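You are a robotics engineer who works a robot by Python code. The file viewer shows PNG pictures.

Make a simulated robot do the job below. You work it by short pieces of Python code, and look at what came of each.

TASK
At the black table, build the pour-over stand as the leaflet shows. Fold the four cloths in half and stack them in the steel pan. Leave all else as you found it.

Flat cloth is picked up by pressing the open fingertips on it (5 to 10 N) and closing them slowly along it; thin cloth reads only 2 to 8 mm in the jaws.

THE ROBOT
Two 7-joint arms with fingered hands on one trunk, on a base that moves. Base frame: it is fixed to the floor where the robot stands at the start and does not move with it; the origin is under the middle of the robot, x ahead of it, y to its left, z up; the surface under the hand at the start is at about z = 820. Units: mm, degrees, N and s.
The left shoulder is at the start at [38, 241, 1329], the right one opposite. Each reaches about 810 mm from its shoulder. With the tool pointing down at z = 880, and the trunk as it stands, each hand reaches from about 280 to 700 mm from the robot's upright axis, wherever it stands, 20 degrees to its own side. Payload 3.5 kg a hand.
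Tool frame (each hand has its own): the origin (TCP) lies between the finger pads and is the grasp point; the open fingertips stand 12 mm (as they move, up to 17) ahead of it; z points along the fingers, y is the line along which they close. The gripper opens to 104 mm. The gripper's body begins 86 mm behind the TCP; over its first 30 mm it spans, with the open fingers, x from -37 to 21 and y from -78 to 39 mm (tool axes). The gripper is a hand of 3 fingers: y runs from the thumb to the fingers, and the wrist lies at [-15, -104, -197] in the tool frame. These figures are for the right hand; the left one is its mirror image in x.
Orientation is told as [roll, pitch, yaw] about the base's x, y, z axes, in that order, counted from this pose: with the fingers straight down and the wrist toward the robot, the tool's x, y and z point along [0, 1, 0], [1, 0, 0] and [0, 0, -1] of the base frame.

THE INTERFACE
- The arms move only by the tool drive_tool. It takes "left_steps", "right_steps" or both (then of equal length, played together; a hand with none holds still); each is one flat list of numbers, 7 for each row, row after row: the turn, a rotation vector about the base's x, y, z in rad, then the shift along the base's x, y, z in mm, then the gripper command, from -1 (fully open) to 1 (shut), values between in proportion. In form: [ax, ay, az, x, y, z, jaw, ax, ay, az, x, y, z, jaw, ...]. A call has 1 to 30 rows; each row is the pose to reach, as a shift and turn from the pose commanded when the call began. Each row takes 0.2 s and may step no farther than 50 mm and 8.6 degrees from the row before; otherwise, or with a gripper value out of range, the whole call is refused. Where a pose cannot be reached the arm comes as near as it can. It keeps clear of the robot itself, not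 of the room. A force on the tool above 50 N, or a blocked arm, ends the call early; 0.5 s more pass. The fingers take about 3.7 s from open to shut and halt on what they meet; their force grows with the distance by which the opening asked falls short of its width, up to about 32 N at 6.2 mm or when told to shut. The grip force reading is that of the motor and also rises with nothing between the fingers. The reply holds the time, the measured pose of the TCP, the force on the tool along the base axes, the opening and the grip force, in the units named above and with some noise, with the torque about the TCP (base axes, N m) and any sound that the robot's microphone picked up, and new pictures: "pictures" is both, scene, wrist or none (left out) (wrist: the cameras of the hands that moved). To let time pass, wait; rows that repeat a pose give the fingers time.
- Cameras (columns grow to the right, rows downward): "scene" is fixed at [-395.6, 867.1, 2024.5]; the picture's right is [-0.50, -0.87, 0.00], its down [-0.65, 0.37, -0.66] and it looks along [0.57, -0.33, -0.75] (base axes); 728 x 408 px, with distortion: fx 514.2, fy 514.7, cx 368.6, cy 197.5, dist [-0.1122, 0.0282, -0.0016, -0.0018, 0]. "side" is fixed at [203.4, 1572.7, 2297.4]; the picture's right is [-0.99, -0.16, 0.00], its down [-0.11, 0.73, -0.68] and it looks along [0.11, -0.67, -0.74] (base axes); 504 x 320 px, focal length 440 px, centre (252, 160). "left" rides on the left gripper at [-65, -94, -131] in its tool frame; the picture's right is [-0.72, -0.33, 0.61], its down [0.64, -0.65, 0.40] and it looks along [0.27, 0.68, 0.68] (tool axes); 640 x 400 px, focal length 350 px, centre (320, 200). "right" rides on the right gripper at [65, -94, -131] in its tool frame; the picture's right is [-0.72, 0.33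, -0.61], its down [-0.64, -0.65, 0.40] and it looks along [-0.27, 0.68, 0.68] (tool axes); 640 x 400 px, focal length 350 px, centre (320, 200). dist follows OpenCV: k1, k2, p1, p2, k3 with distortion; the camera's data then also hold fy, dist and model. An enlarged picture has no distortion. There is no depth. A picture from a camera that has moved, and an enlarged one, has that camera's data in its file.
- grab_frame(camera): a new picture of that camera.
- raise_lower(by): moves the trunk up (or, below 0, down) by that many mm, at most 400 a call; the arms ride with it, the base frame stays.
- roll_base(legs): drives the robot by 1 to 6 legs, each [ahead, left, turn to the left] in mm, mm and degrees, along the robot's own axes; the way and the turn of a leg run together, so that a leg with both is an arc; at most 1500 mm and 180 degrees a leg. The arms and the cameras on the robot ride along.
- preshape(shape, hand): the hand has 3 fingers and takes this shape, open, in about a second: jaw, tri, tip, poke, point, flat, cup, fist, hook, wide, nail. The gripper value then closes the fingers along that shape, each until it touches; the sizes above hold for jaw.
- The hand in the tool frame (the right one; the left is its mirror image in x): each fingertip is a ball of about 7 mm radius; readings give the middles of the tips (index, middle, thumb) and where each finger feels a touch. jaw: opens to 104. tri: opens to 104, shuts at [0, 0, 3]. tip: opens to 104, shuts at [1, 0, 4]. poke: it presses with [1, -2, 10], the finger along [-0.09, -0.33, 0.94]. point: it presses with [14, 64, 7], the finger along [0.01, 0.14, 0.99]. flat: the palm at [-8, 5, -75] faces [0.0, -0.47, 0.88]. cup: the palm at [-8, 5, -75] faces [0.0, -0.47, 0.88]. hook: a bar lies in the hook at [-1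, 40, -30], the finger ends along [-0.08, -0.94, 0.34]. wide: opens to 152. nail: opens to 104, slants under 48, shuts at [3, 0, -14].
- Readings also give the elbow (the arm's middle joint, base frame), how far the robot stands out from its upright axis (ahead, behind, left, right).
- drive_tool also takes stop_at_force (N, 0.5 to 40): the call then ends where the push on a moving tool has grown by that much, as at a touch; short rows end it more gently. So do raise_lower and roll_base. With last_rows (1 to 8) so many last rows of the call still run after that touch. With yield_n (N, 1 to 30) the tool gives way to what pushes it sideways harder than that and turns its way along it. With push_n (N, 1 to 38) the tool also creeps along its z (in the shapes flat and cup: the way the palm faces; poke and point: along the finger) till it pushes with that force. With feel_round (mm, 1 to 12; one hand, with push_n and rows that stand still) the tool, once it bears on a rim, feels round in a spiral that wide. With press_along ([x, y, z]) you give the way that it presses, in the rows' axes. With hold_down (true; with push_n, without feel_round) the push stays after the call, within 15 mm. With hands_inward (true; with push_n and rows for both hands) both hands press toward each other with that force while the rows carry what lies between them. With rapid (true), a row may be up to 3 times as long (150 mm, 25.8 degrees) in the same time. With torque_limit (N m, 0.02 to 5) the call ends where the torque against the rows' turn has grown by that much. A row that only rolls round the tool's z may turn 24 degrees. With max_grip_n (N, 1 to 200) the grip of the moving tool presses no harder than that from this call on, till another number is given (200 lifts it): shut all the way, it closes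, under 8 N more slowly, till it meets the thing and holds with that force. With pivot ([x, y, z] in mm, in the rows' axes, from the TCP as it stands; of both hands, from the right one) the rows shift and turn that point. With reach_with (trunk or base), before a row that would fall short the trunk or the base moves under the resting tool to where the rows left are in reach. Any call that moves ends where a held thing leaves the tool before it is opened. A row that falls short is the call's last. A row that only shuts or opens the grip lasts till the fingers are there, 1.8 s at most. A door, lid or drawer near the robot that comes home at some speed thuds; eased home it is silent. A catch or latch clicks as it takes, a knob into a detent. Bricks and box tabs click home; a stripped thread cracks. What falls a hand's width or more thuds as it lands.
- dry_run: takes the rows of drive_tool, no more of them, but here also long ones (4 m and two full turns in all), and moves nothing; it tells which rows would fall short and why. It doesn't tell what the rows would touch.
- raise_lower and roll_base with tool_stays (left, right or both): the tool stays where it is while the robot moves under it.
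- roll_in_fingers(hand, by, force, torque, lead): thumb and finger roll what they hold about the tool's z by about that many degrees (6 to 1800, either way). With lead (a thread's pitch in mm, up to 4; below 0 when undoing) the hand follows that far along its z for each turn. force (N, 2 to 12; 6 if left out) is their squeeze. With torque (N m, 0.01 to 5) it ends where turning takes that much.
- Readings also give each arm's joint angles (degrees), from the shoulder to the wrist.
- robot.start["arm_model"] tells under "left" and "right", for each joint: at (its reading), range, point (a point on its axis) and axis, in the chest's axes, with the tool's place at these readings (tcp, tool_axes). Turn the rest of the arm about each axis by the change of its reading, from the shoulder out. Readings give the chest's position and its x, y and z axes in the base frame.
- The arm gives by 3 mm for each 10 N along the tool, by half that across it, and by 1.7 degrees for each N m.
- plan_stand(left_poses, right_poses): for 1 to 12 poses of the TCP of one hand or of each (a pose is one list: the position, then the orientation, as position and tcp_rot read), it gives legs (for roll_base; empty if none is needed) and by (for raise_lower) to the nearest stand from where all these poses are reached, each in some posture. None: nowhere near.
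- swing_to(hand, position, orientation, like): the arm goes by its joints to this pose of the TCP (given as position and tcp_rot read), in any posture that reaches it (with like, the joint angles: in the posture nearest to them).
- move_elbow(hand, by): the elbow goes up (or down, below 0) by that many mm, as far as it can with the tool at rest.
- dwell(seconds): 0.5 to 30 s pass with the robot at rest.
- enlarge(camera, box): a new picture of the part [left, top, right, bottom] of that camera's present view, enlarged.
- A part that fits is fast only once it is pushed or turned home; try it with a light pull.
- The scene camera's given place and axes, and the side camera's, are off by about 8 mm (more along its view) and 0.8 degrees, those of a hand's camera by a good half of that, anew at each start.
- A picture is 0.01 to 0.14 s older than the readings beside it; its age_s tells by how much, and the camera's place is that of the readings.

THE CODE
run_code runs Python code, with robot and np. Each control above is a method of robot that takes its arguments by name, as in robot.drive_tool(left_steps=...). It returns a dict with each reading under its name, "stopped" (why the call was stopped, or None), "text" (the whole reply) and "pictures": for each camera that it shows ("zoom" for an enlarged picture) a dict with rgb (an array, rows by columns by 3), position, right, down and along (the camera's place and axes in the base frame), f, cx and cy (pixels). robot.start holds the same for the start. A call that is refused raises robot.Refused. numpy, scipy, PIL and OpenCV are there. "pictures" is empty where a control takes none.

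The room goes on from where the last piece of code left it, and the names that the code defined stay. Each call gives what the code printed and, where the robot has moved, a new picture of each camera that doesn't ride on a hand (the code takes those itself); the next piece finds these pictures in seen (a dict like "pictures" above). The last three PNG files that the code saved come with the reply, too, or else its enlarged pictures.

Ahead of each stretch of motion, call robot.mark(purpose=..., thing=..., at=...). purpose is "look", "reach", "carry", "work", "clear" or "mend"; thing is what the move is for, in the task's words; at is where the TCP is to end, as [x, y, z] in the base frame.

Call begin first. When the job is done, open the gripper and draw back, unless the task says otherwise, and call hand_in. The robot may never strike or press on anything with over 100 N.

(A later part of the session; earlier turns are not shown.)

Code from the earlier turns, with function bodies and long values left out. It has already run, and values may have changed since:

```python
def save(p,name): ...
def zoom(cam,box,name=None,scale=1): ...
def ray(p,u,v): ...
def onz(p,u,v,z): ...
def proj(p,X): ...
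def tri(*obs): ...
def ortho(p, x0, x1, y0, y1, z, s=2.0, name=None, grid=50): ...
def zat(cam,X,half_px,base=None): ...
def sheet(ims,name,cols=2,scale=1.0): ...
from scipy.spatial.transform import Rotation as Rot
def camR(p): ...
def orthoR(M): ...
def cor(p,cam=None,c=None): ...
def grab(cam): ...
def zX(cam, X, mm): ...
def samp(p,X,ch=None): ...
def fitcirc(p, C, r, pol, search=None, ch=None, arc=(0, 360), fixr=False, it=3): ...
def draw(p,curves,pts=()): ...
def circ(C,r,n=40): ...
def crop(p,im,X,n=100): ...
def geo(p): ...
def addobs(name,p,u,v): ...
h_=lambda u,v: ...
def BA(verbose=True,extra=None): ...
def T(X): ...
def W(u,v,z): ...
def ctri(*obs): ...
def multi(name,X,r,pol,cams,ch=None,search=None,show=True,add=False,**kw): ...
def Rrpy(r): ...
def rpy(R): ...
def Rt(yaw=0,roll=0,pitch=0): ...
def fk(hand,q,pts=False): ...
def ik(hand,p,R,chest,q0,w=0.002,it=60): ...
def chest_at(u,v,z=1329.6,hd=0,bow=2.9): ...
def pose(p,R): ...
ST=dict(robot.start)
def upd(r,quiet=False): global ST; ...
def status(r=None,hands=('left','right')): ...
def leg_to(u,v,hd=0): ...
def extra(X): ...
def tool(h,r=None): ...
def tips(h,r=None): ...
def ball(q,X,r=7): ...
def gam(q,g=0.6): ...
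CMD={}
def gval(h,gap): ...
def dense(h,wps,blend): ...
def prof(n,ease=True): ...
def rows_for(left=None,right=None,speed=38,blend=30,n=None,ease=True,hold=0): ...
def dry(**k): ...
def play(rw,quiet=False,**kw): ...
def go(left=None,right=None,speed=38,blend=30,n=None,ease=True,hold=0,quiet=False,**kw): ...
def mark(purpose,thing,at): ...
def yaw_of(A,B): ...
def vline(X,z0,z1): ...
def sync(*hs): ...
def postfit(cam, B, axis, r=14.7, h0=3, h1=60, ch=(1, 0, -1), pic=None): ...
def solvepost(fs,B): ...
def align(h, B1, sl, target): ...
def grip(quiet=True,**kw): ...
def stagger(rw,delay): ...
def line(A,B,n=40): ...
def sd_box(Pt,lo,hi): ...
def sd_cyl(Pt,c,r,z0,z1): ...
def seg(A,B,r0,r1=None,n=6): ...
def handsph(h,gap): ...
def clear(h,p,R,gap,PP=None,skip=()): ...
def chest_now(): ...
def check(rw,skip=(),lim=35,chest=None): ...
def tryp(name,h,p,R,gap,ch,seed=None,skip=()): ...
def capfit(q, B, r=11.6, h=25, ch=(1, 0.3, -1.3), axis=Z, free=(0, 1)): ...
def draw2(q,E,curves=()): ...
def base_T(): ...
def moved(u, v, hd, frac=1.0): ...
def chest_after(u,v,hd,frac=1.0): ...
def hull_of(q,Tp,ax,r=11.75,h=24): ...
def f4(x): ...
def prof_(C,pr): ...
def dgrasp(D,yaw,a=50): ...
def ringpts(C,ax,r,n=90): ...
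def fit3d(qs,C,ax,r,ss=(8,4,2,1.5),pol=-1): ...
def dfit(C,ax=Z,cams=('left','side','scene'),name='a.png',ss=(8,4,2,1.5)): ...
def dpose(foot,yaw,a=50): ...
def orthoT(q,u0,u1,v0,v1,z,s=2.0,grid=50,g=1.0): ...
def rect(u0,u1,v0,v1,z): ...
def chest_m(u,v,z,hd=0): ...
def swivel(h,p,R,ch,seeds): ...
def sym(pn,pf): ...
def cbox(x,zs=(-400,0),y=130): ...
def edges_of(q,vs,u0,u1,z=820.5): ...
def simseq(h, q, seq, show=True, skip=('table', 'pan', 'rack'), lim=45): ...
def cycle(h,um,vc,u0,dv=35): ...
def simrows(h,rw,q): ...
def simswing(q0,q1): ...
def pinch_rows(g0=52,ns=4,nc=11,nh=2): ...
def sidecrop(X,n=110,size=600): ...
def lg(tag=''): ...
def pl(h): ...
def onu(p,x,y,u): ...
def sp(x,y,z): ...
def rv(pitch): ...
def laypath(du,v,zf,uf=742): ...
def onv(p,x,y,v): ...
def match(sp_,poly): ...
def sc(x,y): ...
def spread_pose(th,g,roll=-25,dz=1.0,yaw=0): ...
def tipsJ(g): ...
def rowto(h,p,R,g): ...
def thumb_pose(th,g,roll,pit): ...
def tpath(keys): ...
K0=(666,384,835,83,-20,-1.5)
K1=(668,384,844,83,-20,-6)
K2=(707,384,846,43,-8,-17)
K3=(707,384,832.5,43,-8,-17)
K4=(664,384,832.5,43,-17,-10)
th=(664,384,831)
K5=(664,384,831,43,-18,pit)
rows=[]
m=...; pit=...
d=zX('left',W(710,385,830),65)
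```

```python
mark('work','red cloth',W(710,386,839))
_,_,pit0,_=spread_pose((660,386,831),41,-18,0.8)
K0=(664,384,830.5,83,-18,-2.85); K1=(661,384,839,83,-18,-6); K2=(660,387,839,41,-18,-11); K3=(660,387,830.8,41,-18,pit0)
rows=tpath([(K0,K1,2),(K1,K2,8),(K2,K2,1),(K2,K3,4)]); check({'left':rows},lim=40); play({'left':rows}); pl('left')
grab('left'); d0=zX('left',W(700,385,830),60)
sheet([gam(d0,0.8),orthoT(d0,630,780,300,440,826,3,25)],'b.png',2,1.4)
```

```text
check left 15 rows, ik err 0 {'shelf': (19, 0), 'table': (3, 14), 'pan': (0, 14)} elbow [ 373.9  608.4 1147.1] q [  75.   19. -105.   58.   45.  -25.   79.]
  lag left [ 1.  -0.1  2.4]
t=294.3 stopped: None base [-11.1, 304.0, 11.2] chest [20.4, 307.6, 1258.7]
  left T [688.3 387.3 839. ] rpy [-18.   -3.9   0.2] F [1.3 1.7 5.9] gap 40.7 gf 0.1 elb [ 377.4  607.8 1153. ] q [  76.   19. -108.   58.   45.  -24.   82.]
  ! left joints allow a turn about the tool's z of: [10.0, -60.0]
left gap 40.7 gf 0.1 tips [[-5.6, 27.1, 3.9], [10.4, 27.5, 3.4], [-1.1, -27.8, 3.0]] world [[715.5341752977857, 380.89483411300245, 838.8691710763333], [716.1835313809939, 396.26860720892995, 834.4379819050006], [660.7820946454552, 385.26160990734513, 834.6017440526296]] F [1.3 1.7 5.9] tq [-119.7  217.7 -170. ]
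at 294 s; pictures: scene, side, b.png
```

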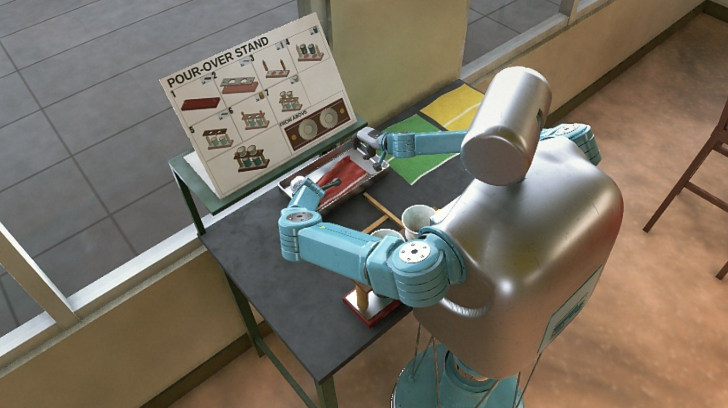

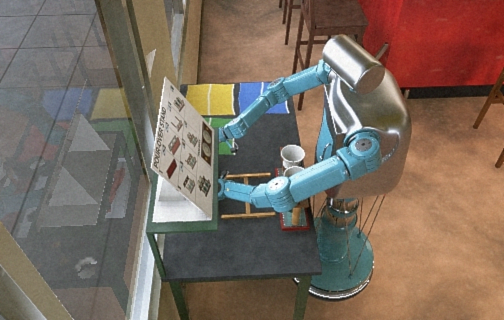

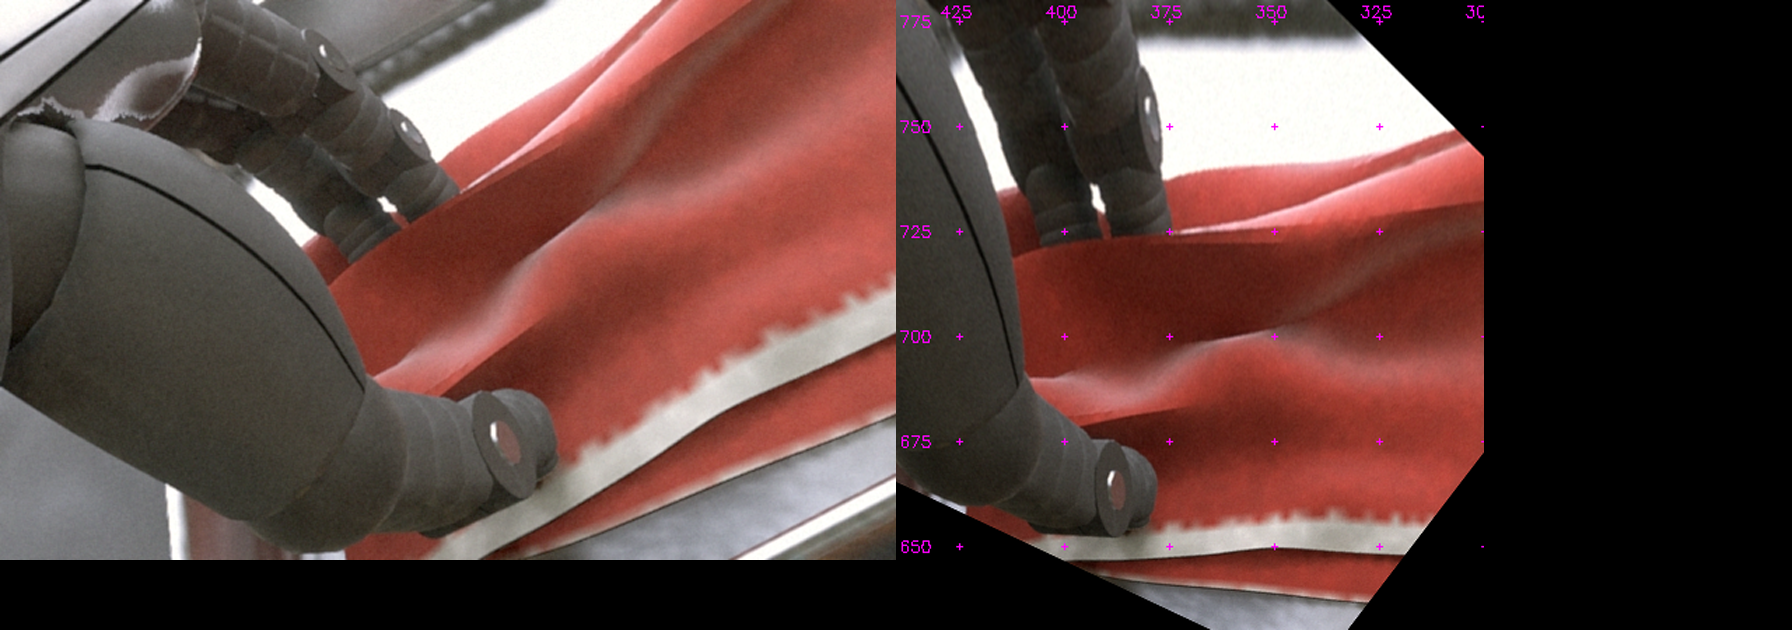

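```python
rows=[]
for g in np.linspace(41,83,9)[1:]:
    t=(g-41)/42
    p,R,pit,m=spread_pose((660+2*t,387,830.6),g,-18,0.9); rows.append(rowto('left',p,R,g-1))
rows.append(rows[-1]); check({'left':np.array(rows)},lim=40)
play({'left':np.array(rows)}); pl('left')
grab('left'); d=zX('left',W(710,385,830),65)
sheet([gam(d,0.8),orthoT(d,630,780,300,440,826,3,25)],'b.png',2,1.4)
```

```text
check left 9 rows, ik err 0 {'shelf': (19, 8), 'table': (2, 6), 'pan': (-1, 8)} elbow [ 382.8  575.8 1153. ] q [  77.   12. -112.   45.   67.  -19.   64.]
  lag left [-0.6 -0.5  2.6]
t=296.6 stopped: None base [-11.1, 304.0, 11.2] chest [20.4, 307.6, 1258.7]
  left T [710.6 387.9 838.4] rpy [-18.2  -2.7  -0.1] F [-0.8  2.1  6. ] gap 83.9 gf 0.0 elb [ 382.7  578.2 1154. ] q [  77.   13. -111.   45.   67.  -20.   63.]
  ! left joints allow a turn about the tool's z of: [0.0, -40.0]
left gap 83.9 gf 0.0 tips [[-6.1, 47.2, 3.5], [10.4, 49.2, 4.2], [0.1, -52.3, 1.5]] world [[757.7815800408748, 380.9136142306519, 839.2053412952818], [760.0804211528848, 396.3655299398562, 833.4875068750331], [658.405279705369, 387.60156524933217, 834.4817576134685]] F [-0.8  2.1  6. ] tq [-190.3  374.5 -190. ]
at 297 s; pictures: scene, side, b.png
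```

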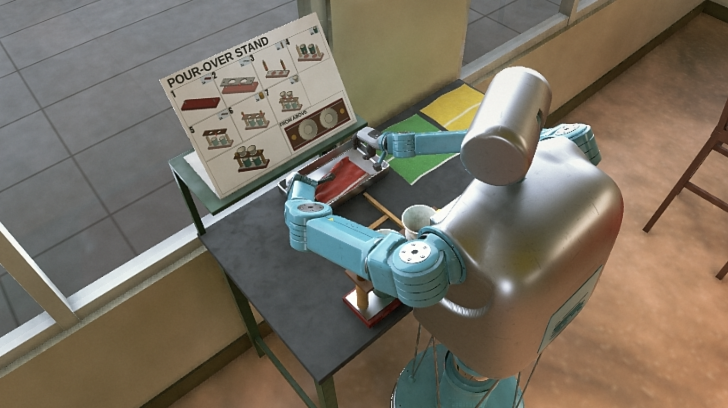

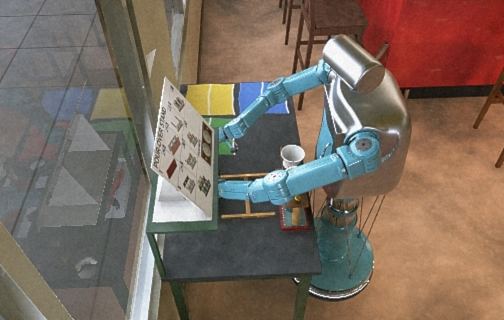

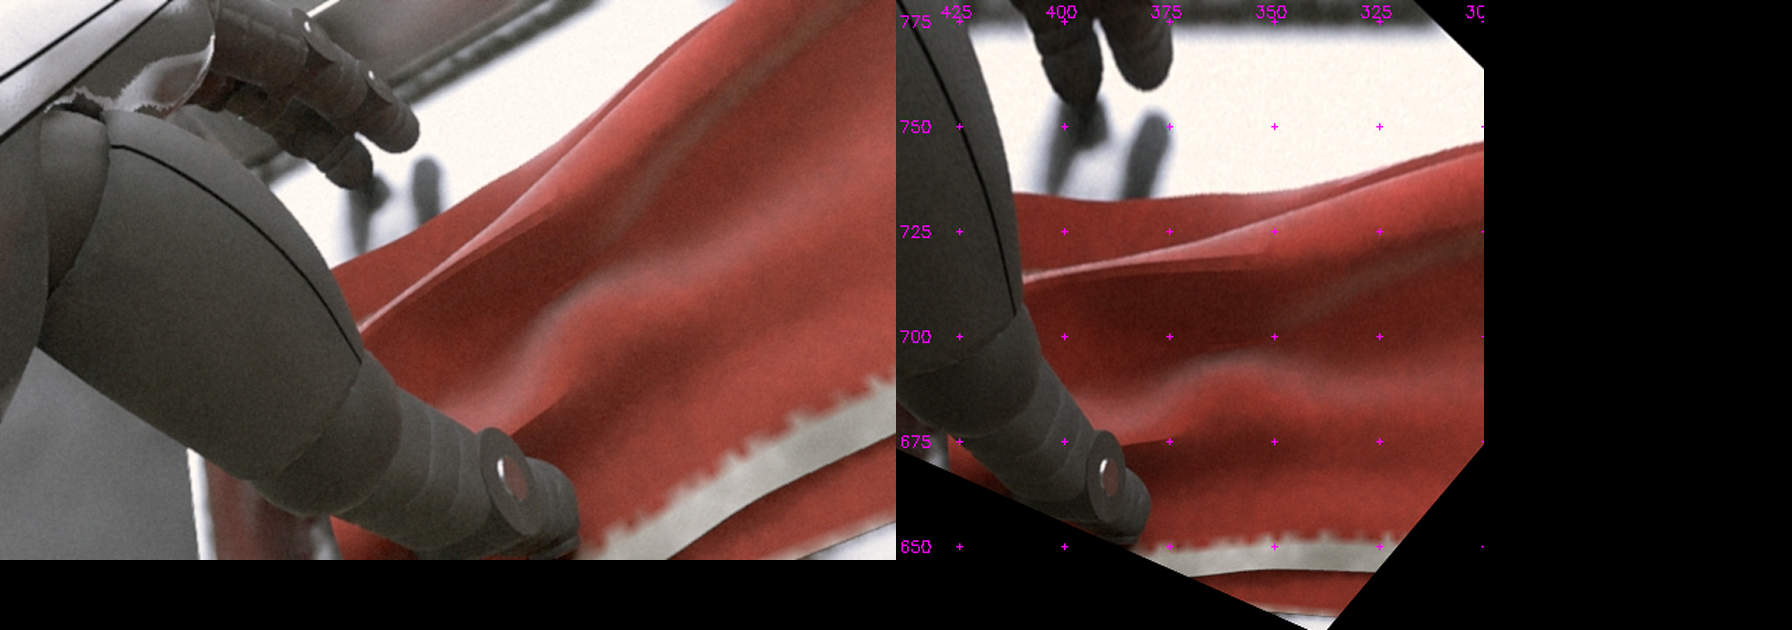

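```python
mark('clear','red cloth',W(565,378,962))
p1,R1=thumb_pose((660,387,848),83,-16,-8)
kw=dict(left=[(p1,R1,82),(W(695,384,885),Rt(0,-5,-21),70),(W(640,380,925),Rt(0,0,-22),55),(W(565,378,962),Rt(0,0,-15),40)],speed=22,blend=15)
rw=rows_for(**kw); n=len(rw['left']); rw.update(rows_for(right=[(W(640,182,925),Rt(0,0,-22),30),(W(565,182,962),Rt(0,0,-15),30)],n=n))
check(rw,lim=40); play(rw)
for c in ('scene','side','left','right'): grab(c)
b=zX('scene',W(700,280,830),110)
o1=orthoT(b,600,810,105,455,828,2.2,50); o2=orthoT(zX('left',W(700,300,830),110),600,810,105,455,828,2.2,50); o3=orthoT(zX('right',W(700,260,830),110),600,810,105,455,828,2.2,50)
sheet([o1,o2,o3,b],'a.png',2,1.1)
```

```text
check left 14 rows, ik err 0 {'shelf': (16, 0), 'table': (9, 0), 'pan': (5, 0)} elbow [ 370.8  660.8 1195.7] q [  84.   29. -103.  113.   20.  -80.   98.]
check right 14 rows, ik err 0 {'pan': (31, 1)} elbow [ 300.7  -85.5 1080.5] q [ 51.  33. -65. 116.   8. -83.  68.]
t=299.9 stopped: None base [-11.1, 304.0, 11.2] chest [20.8, 307.8, 1258.8]
  left T [564.5 378.3 960.9] rpy [  0.  -15.3  -0.1] F [ 0.9 -0.9  1.1] gap 38.2 gf 0.1 elb [ 371.7  661.  1197. ] q [  84.   29. -104.  113.   20.  -80.   99.]
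  right T [565.3 182.4 962.4] rpy [ -0.1 -15.2   0.1] F [-0.1 -0.3 -0.4] gap 31.7 gf 0.0 elb [ 301.1  -85.7 1080. ] q [ 51.  33. -65. 116.   8. -83.  68.]
  ! left joints allow a turn about the tool's z of: [70.0, -100.0] | right joints allow a turn about the tool's z of: [70.0, -230.0]
at 300 s; pictures: scene, side, a.png
```

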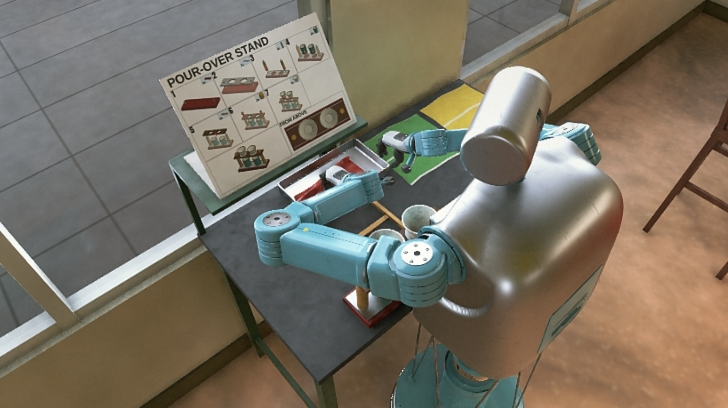

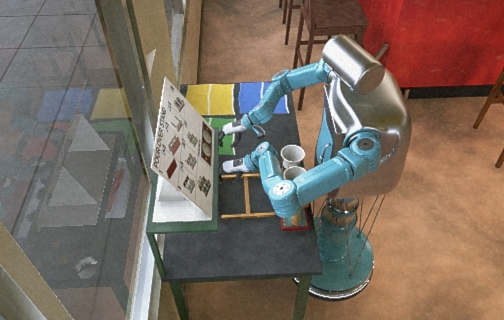

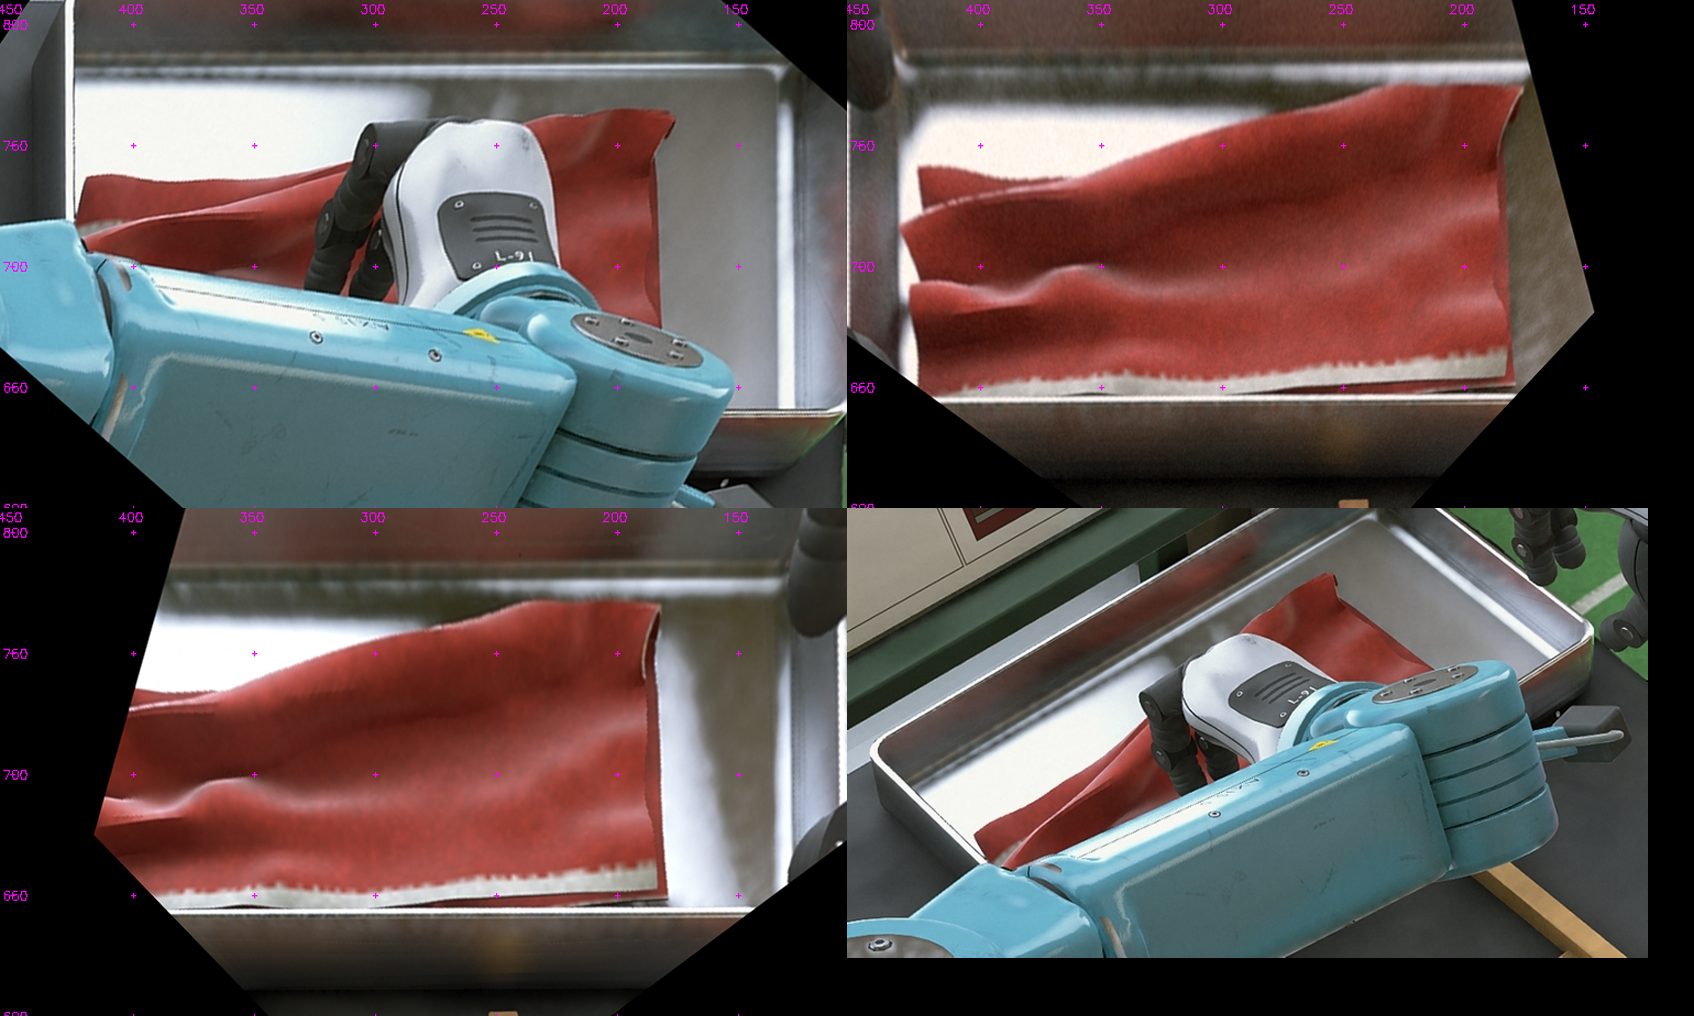

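```python
P_=(48,300)
for b_ in ((45,0),(20,0)):
  print(b_)
  for h,v0,vg,um in (('left',378,74,658),('right',182,-126,652)):
    seq=[('now',P_,(565,v0,962),(0,0,-15)),('roll',b_,(b_[0]+517,v0-300+b_[1],962),(0,0,-15)),('above',b_,(um,vg,880),(0,0,-3)),('pinch',b_,(um,vg,832),(0,0,-3)),('lift',b_,(um-30,vg,930),(0,0,-8)),('carry',b_,(b_[0]+510,vg,975),(0,0,-15)),('roll',(48,318),(558,vg+318,975),(0,0,-15))]
    simseq(h,np.array(ST[h+'_joint angles']),seq,skip=('table',),lim=55)
```

```text
(45, 0)
  left now err 0 elb [ 372.  660. 1198.] q [  84.   29. -104.  113.   20.  -80.   99.] {'shelf': 26, 'leaflet': 55}
  left roll err 0 elb [ 369.  360. 1198.] q [  84.   29. -104.  113.   20.  -80.   99.] {'shelf': 26}
  left above err 0 elb [ 383.  295. 1173.] q [  80.   16. -103.   71.   39.  -54.   79.] {'pan': 30}
  left pinch err 0 elb [ 377.  278. 1147.] q [  75.   12. -104.   63.   35.  -49.   81.] {'pan': 25}
  left lift err 0 elb [ 380.  329. 1195.] q [  84.   22. -102.   90.   32.  -64.   88.] {'pan': 26}
  left carry err 0 elb [ 371.  359. 1206.] q [  86.   28. -103.  115.   22.  -82.   99.] {}
  left roll err 0 elb [ 374.  677. 1206.] q [  86.   28. -103.  115.   22.  -82.   99.] {'shelf': 24, 'leaflet': 51}
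  right now err 0 elb [ 300.  -85. 1081.] q [ 51.  33. -65. 116.   8. -83.  68.] {'shelf': 54}
  right roll err 0 elb [ 297. -385. 1081.] q [ 51.  33. -65. 116.   8. -83.  68.] {}
  right above err 0 elb [ 332. -331. 1089.] q [ 57.  22. -65.  78.  23. -64.  55.] {}
  right pinch err 0 elb [ 326. -317. 1074.] q [ 54.  20. -66.  70.  19. -57.  56.] {}
  right lift err 0 elb [ 320. -362. 1091.] q [ 56.  28. -64.  96.  18. -73.  61.] {}
  right carry err 0 elb [ 295. -394. 1087.] q [ 52.  35. -64. 119.  10. -85.  68.] {}
  right roll err 0 elb [ 298.  -76. 1087.] q [ 52.  35. -64. 119.  10. -85.  68.] {'shelf': 46}
(20, 0)
  left now err 0 elb [ 372.  660. 1198.] q [  84.   29. -104.  113.   20.  -80.   99.] {'shelf': 26, 'leaflet': 55}
  left roll err 0 elb [ 344.  360. 1198.] q [  84.   29. -104.  113.   20.  -80.   99.] {'shelf': 28, 'dripR': 53}
  left above err 0 elb [ 361.  276. 1173.] q [  80.   12. -102.   61.   43.  -50.   74.] {'pan': 30}
  left pinch err 0 elb [ 353.  255. 1145.] q [  75.    8. -104.   52.   40.  -44.   74.] {'pan': 25}
  left lift err 0 elb [ 359.  317. 1196.] q [  84.   20. -102.   83.   34.  -60.   85.] {'pan': 26}
  left carry err 0 elb [ 347.  359. 1207.] q [  86.   28. -104.  115.   22.  -82.  100.] {}
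  left roll err 0 elb [ 375.  677. 1207.] q [  86.   28. -104.  115.   22.  -82.  100.] {'shelf': 24, 'leaflet': 51}
  right now err 0 elb [ 300.  -85. 1081.] q [ 51.  33. -65. 116.   8. -83.  68.] {'shelf': 54}
  right roll err 0 elb [ 272. -385. 1081.] q [ 51.  33. -65. 116.   8. -83.  68.] {}
  right above err 0 elb [ 319. -314. 1097.] q [ 60.  19. -65.  69.  24. -60.  52.] {}
  right pinch err 0 elb [ 313. -298. 1082.] q [ 57.  16. -66.  61.  22. -53.  52.] {}
  right lift err 0 elb [ 305. -350. 1097.] q [ 58.  26. -64.  89.  20. -70.  58.] {}
  right carry err 0 elb [ 271. -395. 1088.] q [ 52.  35. -64. 119.  10. -85.  68.] {}
  right roll err 0 elb [ 299.  -77. 1088.] q [ 52.  35. -64. 119.  10. -85.  68.] {'shelf': 46}
at 300 s; pictures: none, as the robot has not moved
```

```python
mark('reach','green cloth',W(658,74,833))
r=robot.roll_base(legs=[leg_to(35,0,0)]); upd(r); sync(); print(base_T())
for c in ('scene','side','left','right'): grab(c)
zl=zX('left',W(655,20,820),120); zr=zX('right',W(655,-70,820),120); zs=zX('side',W(655,-25,820),130)
sheet([orthoT(q,510,800,-175,125,820.5,2.4,50) for q in (zl,zr,zs)],'a.png',3,0.9)
```

```text
t=302.2 stopped: None base [35.9, 7.7, 11.1] chest [66.2, 13.1, 1258.8]
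  left T [551.8  81.  960.9] rpy [  0.1 -15.3   0. ] F [-0.4 -0.9  1. ] gap 38.9 gf 0.1 elb [ 358.   362.8 1197. ] q [  84.   29. -104.  113.   20.  -80.   99.]
  right T [ 552.2 -114.5  962.1] rpy [  0.  -15.2   0.3] F [-0.9 -0.9  0.6] gap 31.7 gf 0.1 elb [ 287.8 -381.8 1080. ] q [ 51.  33. -65. 116.   8. -83.  68.]
(np.float64(36.71285155249079), np.float64(0.5162662925025343), -0.20000000000000107)
at 302 s; pictures: scene, side, a.png
```

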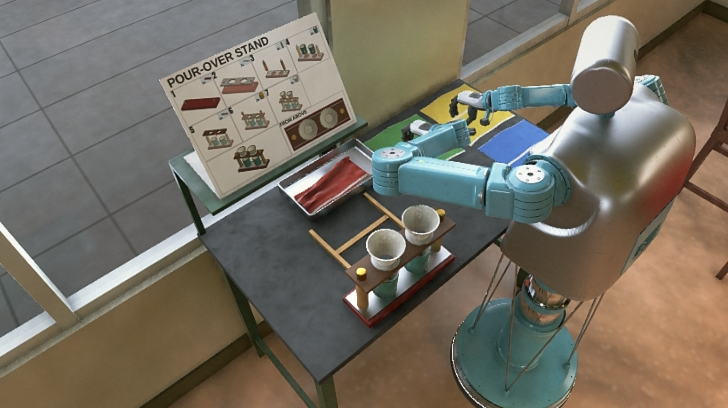

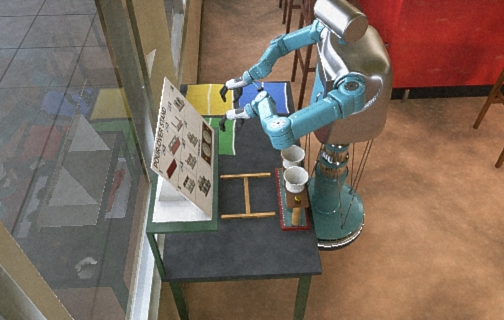

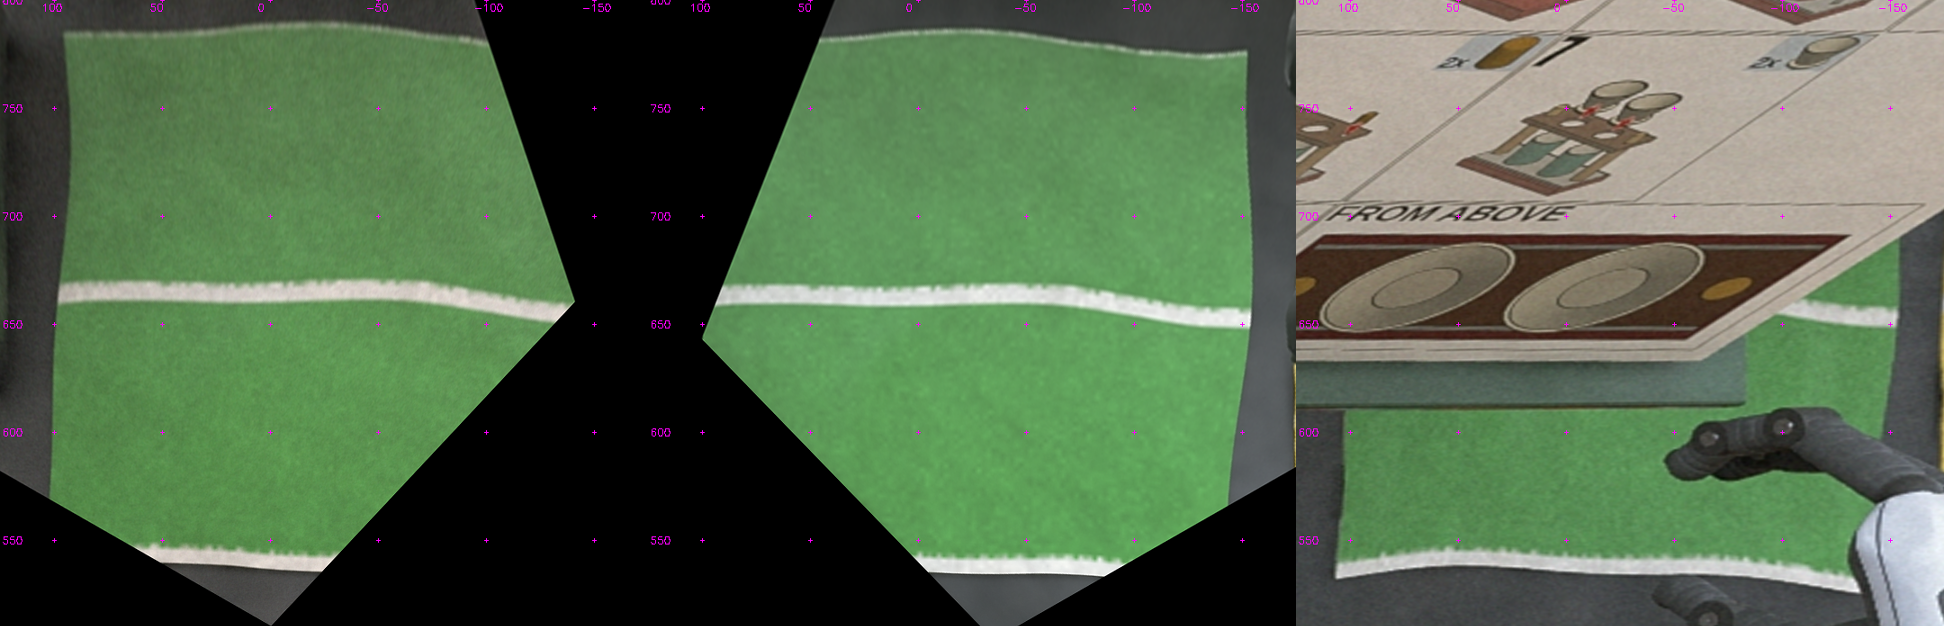

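```python
G0=28
kw=dict(left=[(W(655,71,880),Rt(0,0,-4),G0),(W(663,71,850),Rt(0,0,-2.5),G0),(W(663,71,835),Rt(0,0,-2.5),G0)],right=[(W(646,-127,880),Rt(0,0,-4),G0),(W(653.5,-127,850),Rt(0,0,-2.5),G0),(W(653.5,-127,835),Rt(0,0,-2.5),G0)],speed=25,blend=15)
rw=rows_for(**kw)
for h in rw: rw[h][:,6]=gval(h,G0)
check(rw,lim=40); play(rw,max_grip_n=22); pl('left'); pl('right')
still=lambda h,g,n: np.array([[0,0,0,0,0,0,gval(h,g)]]*n)
play({h:still(h,G0,4) for h in ('left','right')},push_n=6); pl('left'); pl('right')
```

```text
check left 9 rows, ik err 0 {'table': (3, 8), 'pan': (28, 8)} elbow [ 369.2  262.7 1147.9] q [  75.    9. -104.   56.   39.  -46.   76.]
check right 9 rows, ik err 0 {'table': (3, 8)} elbow [ 322.7 -310.2 1079.1] q [ 56.  18. -66.  66.  21. -56.  54.]
t=304.5 stopped: None base [36.0, 7.2, 11.1] chest [66.1, 13.2, 1258.8]
  left T [662.8  70.  835.1] rpy [-0.1 -2.4  0.2] F [-0.6 -0.1  0.7] gap 28.1 gf 0.1 elb [ 367.5  262.1 1144. ] q [  74.   10. -102.   56.   39.  -47.   75.]
  right T [ 653.4 -127.7  834.5] rpy [-0.2 -2.4  0. ] F [-0.2 -0.6 -0.2] gap 26.6 gf 0.2 elb [ 320.9 -307.8 1077. ] q [ 55.  18. -65.  66.  21. -56.  53.]
  ! left joints allow a turn about the tool's z of: [30.0, -40.0] | right joints allow a turn about the tool's z of: [60.0, -60.0]
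left gap 28.1 gf 0.1 tips [[-5.3, 21.4, 3.7], [10.7, 20.8, 3.1], [0.1, -22.0, 2.7]] world [[684.3165280491683, 64.75982934455718, 832.3086322752235], [683.6372481905686, 80.75857851284444, 832.8550789093327], [640.8945251486384, 70.01002735838122, 831.480933705676]] F [-0.6 -0.1  0.7] tq [ 27.5 -15.7  20. ]
right gap 26.6 gf 0.2 tips [[5.1, 21.4, 4.2], [-11.6, 21.1, 4.1], [-1.1, -22.5, 2.8]] world [[674.9997395863655, -122.62991359962699, 831.1820619622256], [674.6933741031987, -139.32946279237055, 831.3276536854154], [631.0787155124522, -128.82498891512398, 830.7641072588841]] F [-0.2 -0.6 -0.2] tq [ 82.4 -47.1  50. ]
  cmd offset left [ 0.3  0.3 -3.6]
  cmd offset right [ 0.1  0.5 -3.3]
t=305.6 stopped: None base [36.0, 7.2, 11.1] chest [64.9, 13.1, 1258.9]
  left T [662.7  70.3 833.2] rpy [-0.1 -2.3  0.2] F [-0.2  0.4  5.7] gap 29.2 gf 0.1 elb [ 367.1  260.1 1143. ] q [  74.    9. -102.   55.   39.  -47.   74.]
  right T [ 653.5 -127.3  832.2] rpy [-0.2 -2.4  0.1] F [-1.3 -0.9  6.9] gap 27.4 gf 0.0 elb [ 321.3 -305.9 1076. ] q [ 55.  17. -65.  65.  21. -56.  52.]
  ! left_touch: [-, -, [-3.5, -25.1, 12.3]] | left joints allow a turn about the tool's z of: [30.0, -40.0] | right joints allow a turn about the tool's z of: [60.0, -60.0]
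left gap 29.2 gf 0.1 tips [[-5.3, 21.4, 3.7], [10.7, 20.8, 3.1], [0.1, -22.0, 2.7]] world [[684.2723458023356, 65.07359123610756, 830.3710495174547], [683.5940206162683, 81.07234373684413, 830.9185834087546], [640.8489644115722, 70.32378443807337, 829.6191054142638]] F [-0.2  0.4  5.7] tq [ 49.  194.2  10. ]
right gap 27.4 gf 0.0 tips [[5.1, 21.4, 4.2], [-11.6, 21.1, 4.1], [-1.0, -21.5, 2.2]] world [[675.0692096769478, -122.2000499532005, 828.8820619622256], [674.791990857306, -138.9001084194507, 829.0276536854154], [632.1328974768263, -128.36797884498304, 829.1051041995216]] F [-1.3 -0.9  6.9] tq [ 27.4 137.3  40. ]
at 306 s; pictures: scene, side
```

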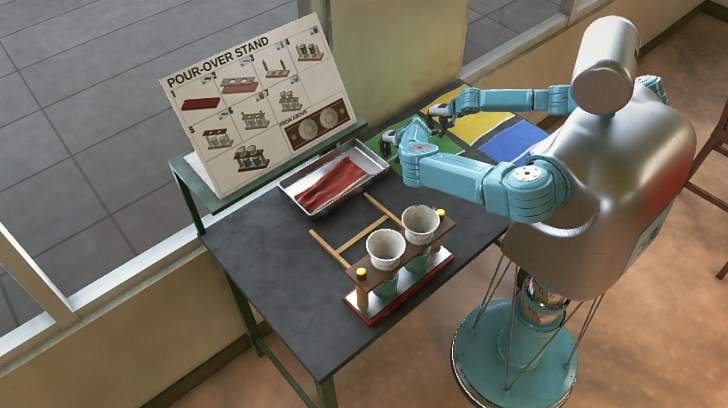

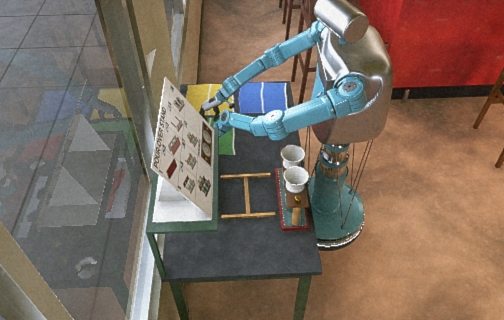

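```python
def prow(h,pitch,g): return [*Rot.from_matrix(Rt(0,0,pitch)@CMD[h][1].T).as_rotvec(),0,0,0,gval(h,g)]
mark('work','green cloth',W(663,71,832))
play({'left':np.array([prow('left',-0.3,G0)]*4),'right':np.array([prow('right',-1.3,G0)]*4)},push_n=7); pl('left'); pl('right')
print([l for l in ST['text'].split('\n') if 'touch' in l or 'mean' in l])
```

```text
cmd offset left [-0.5  0.4 -4.3]
  cmd offset right [-0.3  0.6 -3.5]
t=307.0 stopped: None base [36.0, 7.2, 11.1] chest [64.8, 13.0, 1258.9]
  left T [663.5  70.  832.7] rpy [-0.1 -0.7 -0.3] F [0.1 1.2 5.9] gap 28.8 gf 0.1 elb [ 367.3  256.  1143. ] q [  74.    8. -101.   52.   42.  -46.   70.]
  right T [ 654.  -127.4  831.9] rpy [ 0.1 -1.2  0.1] F [-1.1 -1.6  8.4] gap 27.0 gf 0.0 elb [ 323.6 -304.3 1078. ] q [ 56.  17. -64.  64.  22. -56.  51.]
  ! left_touch: [-, -, [-3.9, -24.5, 12.4]] | left joints allow a turn about the tool's z of: [20.0, -40.0] | right joints allow a turn about the tool's z of: [60.0, -60.0]
left gap 28.8 gf 0.1 tips [[-5.3, 21.4, 3.7], [10.7, 20.8, 3.1], [0.1, -22.0, 2.7]] world [[684.8837946891895, 64.53331766382364, 829.2709751351216], [684.360639537539, 80.53729909152567, 829.8356760728498], [641.5038101442135, 70.16226795786423, 829.7312570757574]] F [0.1 1.2 5.9] tq [ 27.4 137.3   0. ]
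right gap 27.0 gf 0.0 tips [[5.1, 21.4, 4.2], [-11.6, 21.1, 4.1], [-1.0, -21.5, 2.2]] world [[675.4847062193323, -122.27613914309539, 828.1579945329621], [675.2124358868825, -138.976788878056, 828.222549131774], [632.5631710545288, -128.4545420920727, 829.2484788733325]] F [-1.1 -1.6  8.4] tq [-47.1 223.6  30. ]
['left_mean force: [-0.09, 1.02, 6.03]', 'left_touch: [-, -, [-3.9, -24.5, 12.4]]', 'right_mean force: [-0.85, -1.62, 6.61]']
at 307 s; pictures: scene, side
```

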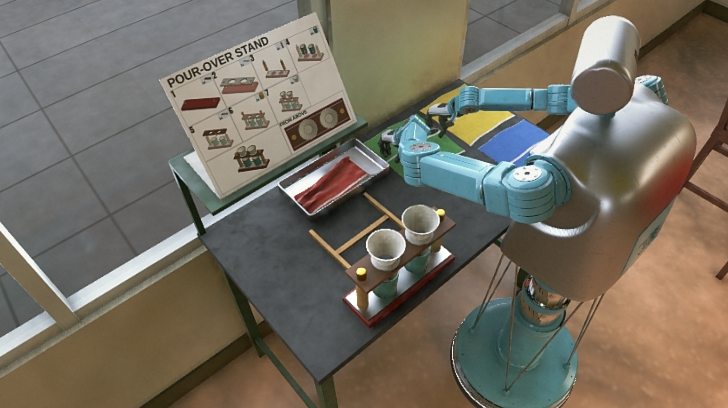

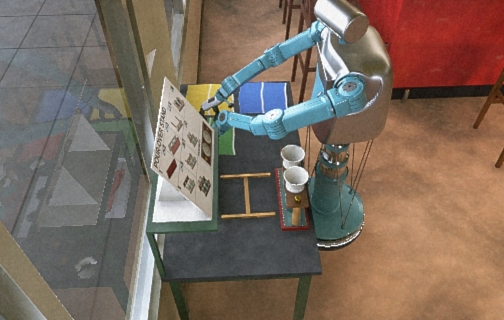

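```python
play({'left':np.array([prow('left',1.2,G0)]*3),'right':np.array([prow('right',0.4,G0)]*3)},push_n=7); pl('left'); pl('right')
print([l for l in ST['text'].split('\n') if 'touch' in l or 'mean' in l])
for c in ('left','right'): grab(c)
zl=zX('left',W(662,70,825),45); zr=zX('right',W(653,-127,825),45)
sheet([zl,zr],'a.png',2,1.4)
```

```text
cmd offset left [-0.9  0.9 -3.6]
  cmd offset right [-0.6  1.2 -3. ]
t=308.1 stopped: None base [36.0, 7.2, 11.1] chest [65.1, 12.9, 1258.8]
  left T [664.2  69.5 832.7] rpy [0.1 0.8 0.1] F [0.6 0.3 7. ] gap 28.1 gf 0.1 elb [ 368.1  249.7 1144. ] q [  74.    7. -101.   50.   45.  -47.   68.]
  right T [ 654.3 -128.   831.1] rpy [ 0.   0.  -0.3] F [-1.3 -0.5  4.3] gap 28.8 gf 0.0 elb [ 325.4 -300.6 1080. ] q [ 56.  16. -64.  62.  24. -56.  50.]
  ! left joints allow a turn about the tool's z of: [20.0, -30.0] | right joints allow a turn about the tool's z of: [50.0, -60.0]
left gap 28.1 gf 0.1 tips [[-5.3, 21.4, 3.7], [11.6, 19.6, 3.7], [0.1, -22.0, 2.7]] world [[685.5494194735878, 64.24476045340545, 828.6923262981165], [683.7205134957347, 81.14156840706197, 828.746951396954], [642.1583880424442, 69.56728340905289, 830.3076097803932]] F [0.6 0.3 7. ] tq [-33.3  37.3 -10. ]
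right gap 28.8 gf 0.0 tips [[5.1, 21.4, 4.2], [-11.6, 21.1, 4.1], [0.9, -20.8, 3.1]] world [[675.7312575121169, -123.00175432394123, 826.9], [675.343821028458, -139.69995461532383, 827.0], [633.5098449311836, -126.98073907769451, 828.0]] F [-1.3 -0.5  4.3] tq [-17.6 -88.3  10. ]
['left_mean force: [0.62, 0.42, 7.48]', 'right_mean force: [-0.83, -0.87, 4.15]']
at 308 s; pictures: scene, side, a.png
```

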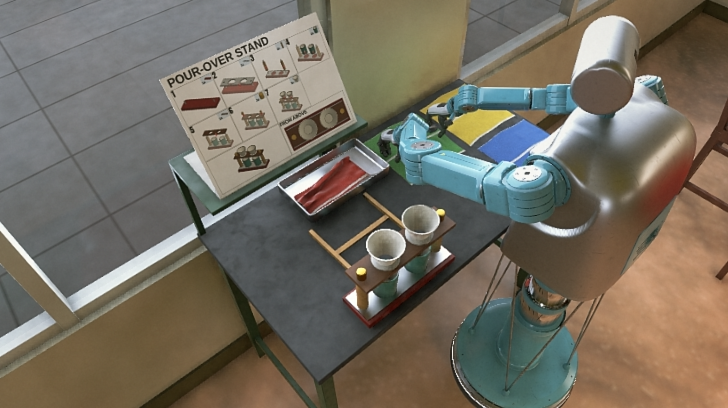

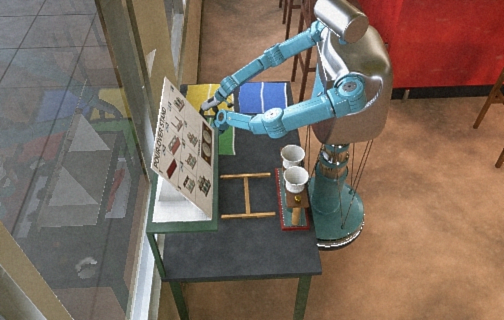

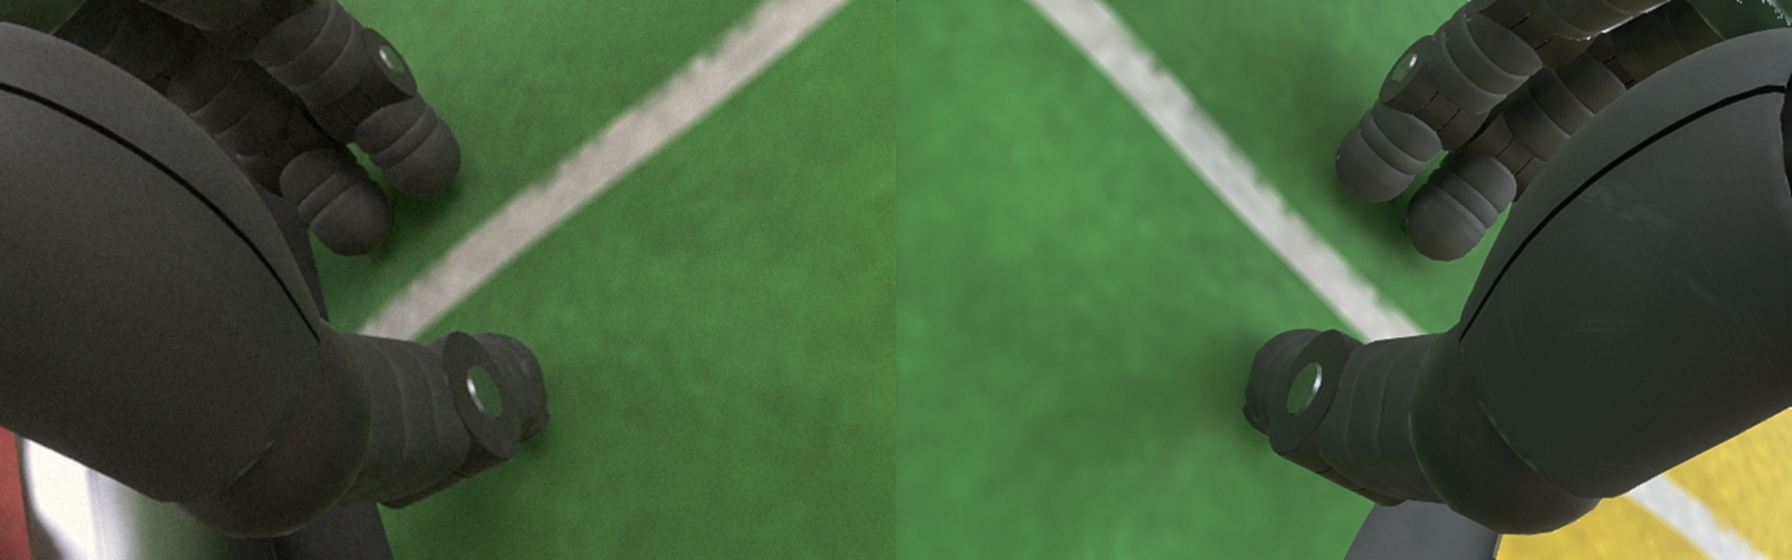

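```python
rw={h:np.array([prow(h,p0,G0)]+[prow(h,p0-dp,0) for dp in (0.3,0.7,1.1,1.5,1.5,1.5)]) for h,p0 in (('left',0.9),('right',-0.2))}
play(rw,push_n=7,max_grip_n=22); pl('left'); pl('right')
for c in ('left','right','scene'): grab(c)
zl=zX('left',W(662,70,825),45); zr=zX('right',W(653,-127,825),45); zs=zX('scene',W(660,-20,825),110)
sheet([zl,zr,zs],'a.png',2,1.4)
```

```text
cmd offset left [ 1.3  2.1 -3.1]
  cmd offset right [ 1.2 -0.4 -1.6]
t=310.1 stopped: None base [35.9, 7.2, 11.1] chest [64.7, 12.9, 1258.8]
  left T [661.9  68.5 832.9] rpy [-0.1 -0.1  0.1] F [-0.7  0.   3. ] gap 5.0 gf 22.1 elb [ 367.9  253.8 1143. ] q [  74.    8. -101.   52.   43.  -47.   70.]
  right T [ 652.6 -127.2  829.5] rpy [-0.1 -1.2  0.3] F [-1.4  0.1  1.5] gap 0.4 gf 22.0 elb [ 322.7 -304.1 1077. ] q [ 55.  17. -64.  64.  22. -56.  51.]
  ! left_touch: [-, -, [-2.3, -7.6, 12.8]] | left joints allow a turn about the tool's z of: [20.0, -40.0] | right joints allow a turn about the tool's z of: [60.0, -60.0]
left gap 5.0 gf 22.1 tips [[-6.2, 16.5, 3.6], [10.8, 11.4, 4.3], [1.1, -3.7, 3.4]] world [[678.3775187741044, 62.36220150840941, 829.3396299036405], [673.2491394158318, 79.3520290570947, 828.6010603242647], [658.1645119922663, 69.6272721867858, 829.4916327837495]] F [-0.7  0.   3. ] tq [ 13.7 170.6 -20. ]
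right gap 0.4 gf 22.0 tips [[7.4, -2.8, 1.9], [-9.3, -2.2, 0.8], [-1.2, -8.4, 0.8]] world [[649.8201037325041, -119.86256237720598, 827.5288682216141], [650.4837476192142, -136.55737111337504, 828.6703313416338], [644.2430771709357, -128.48994878889928, 828.5263542791059]] F [-1.4  0.1  1.5] tq [ 96.1 -29.4  30. ]
at 310 s; pictures: scene, side
```

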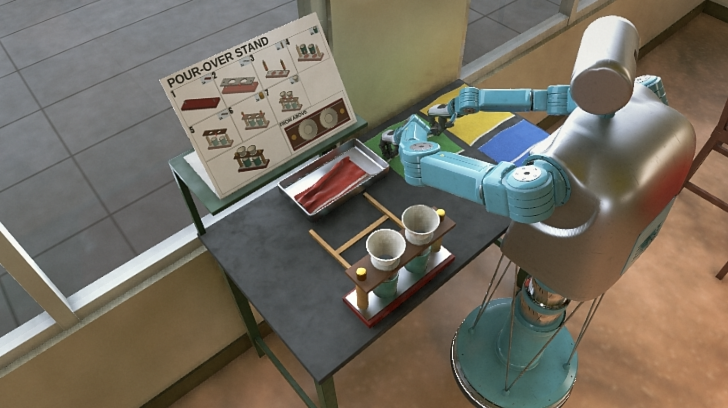

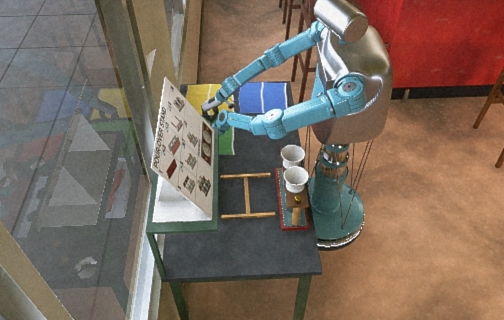

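```python
sheet([zl,zr],'b.png',2,1.4); sheet([zs],'c.png',1,1.6)
```

```text
at 310 s; pictures: b.png, c.png
```

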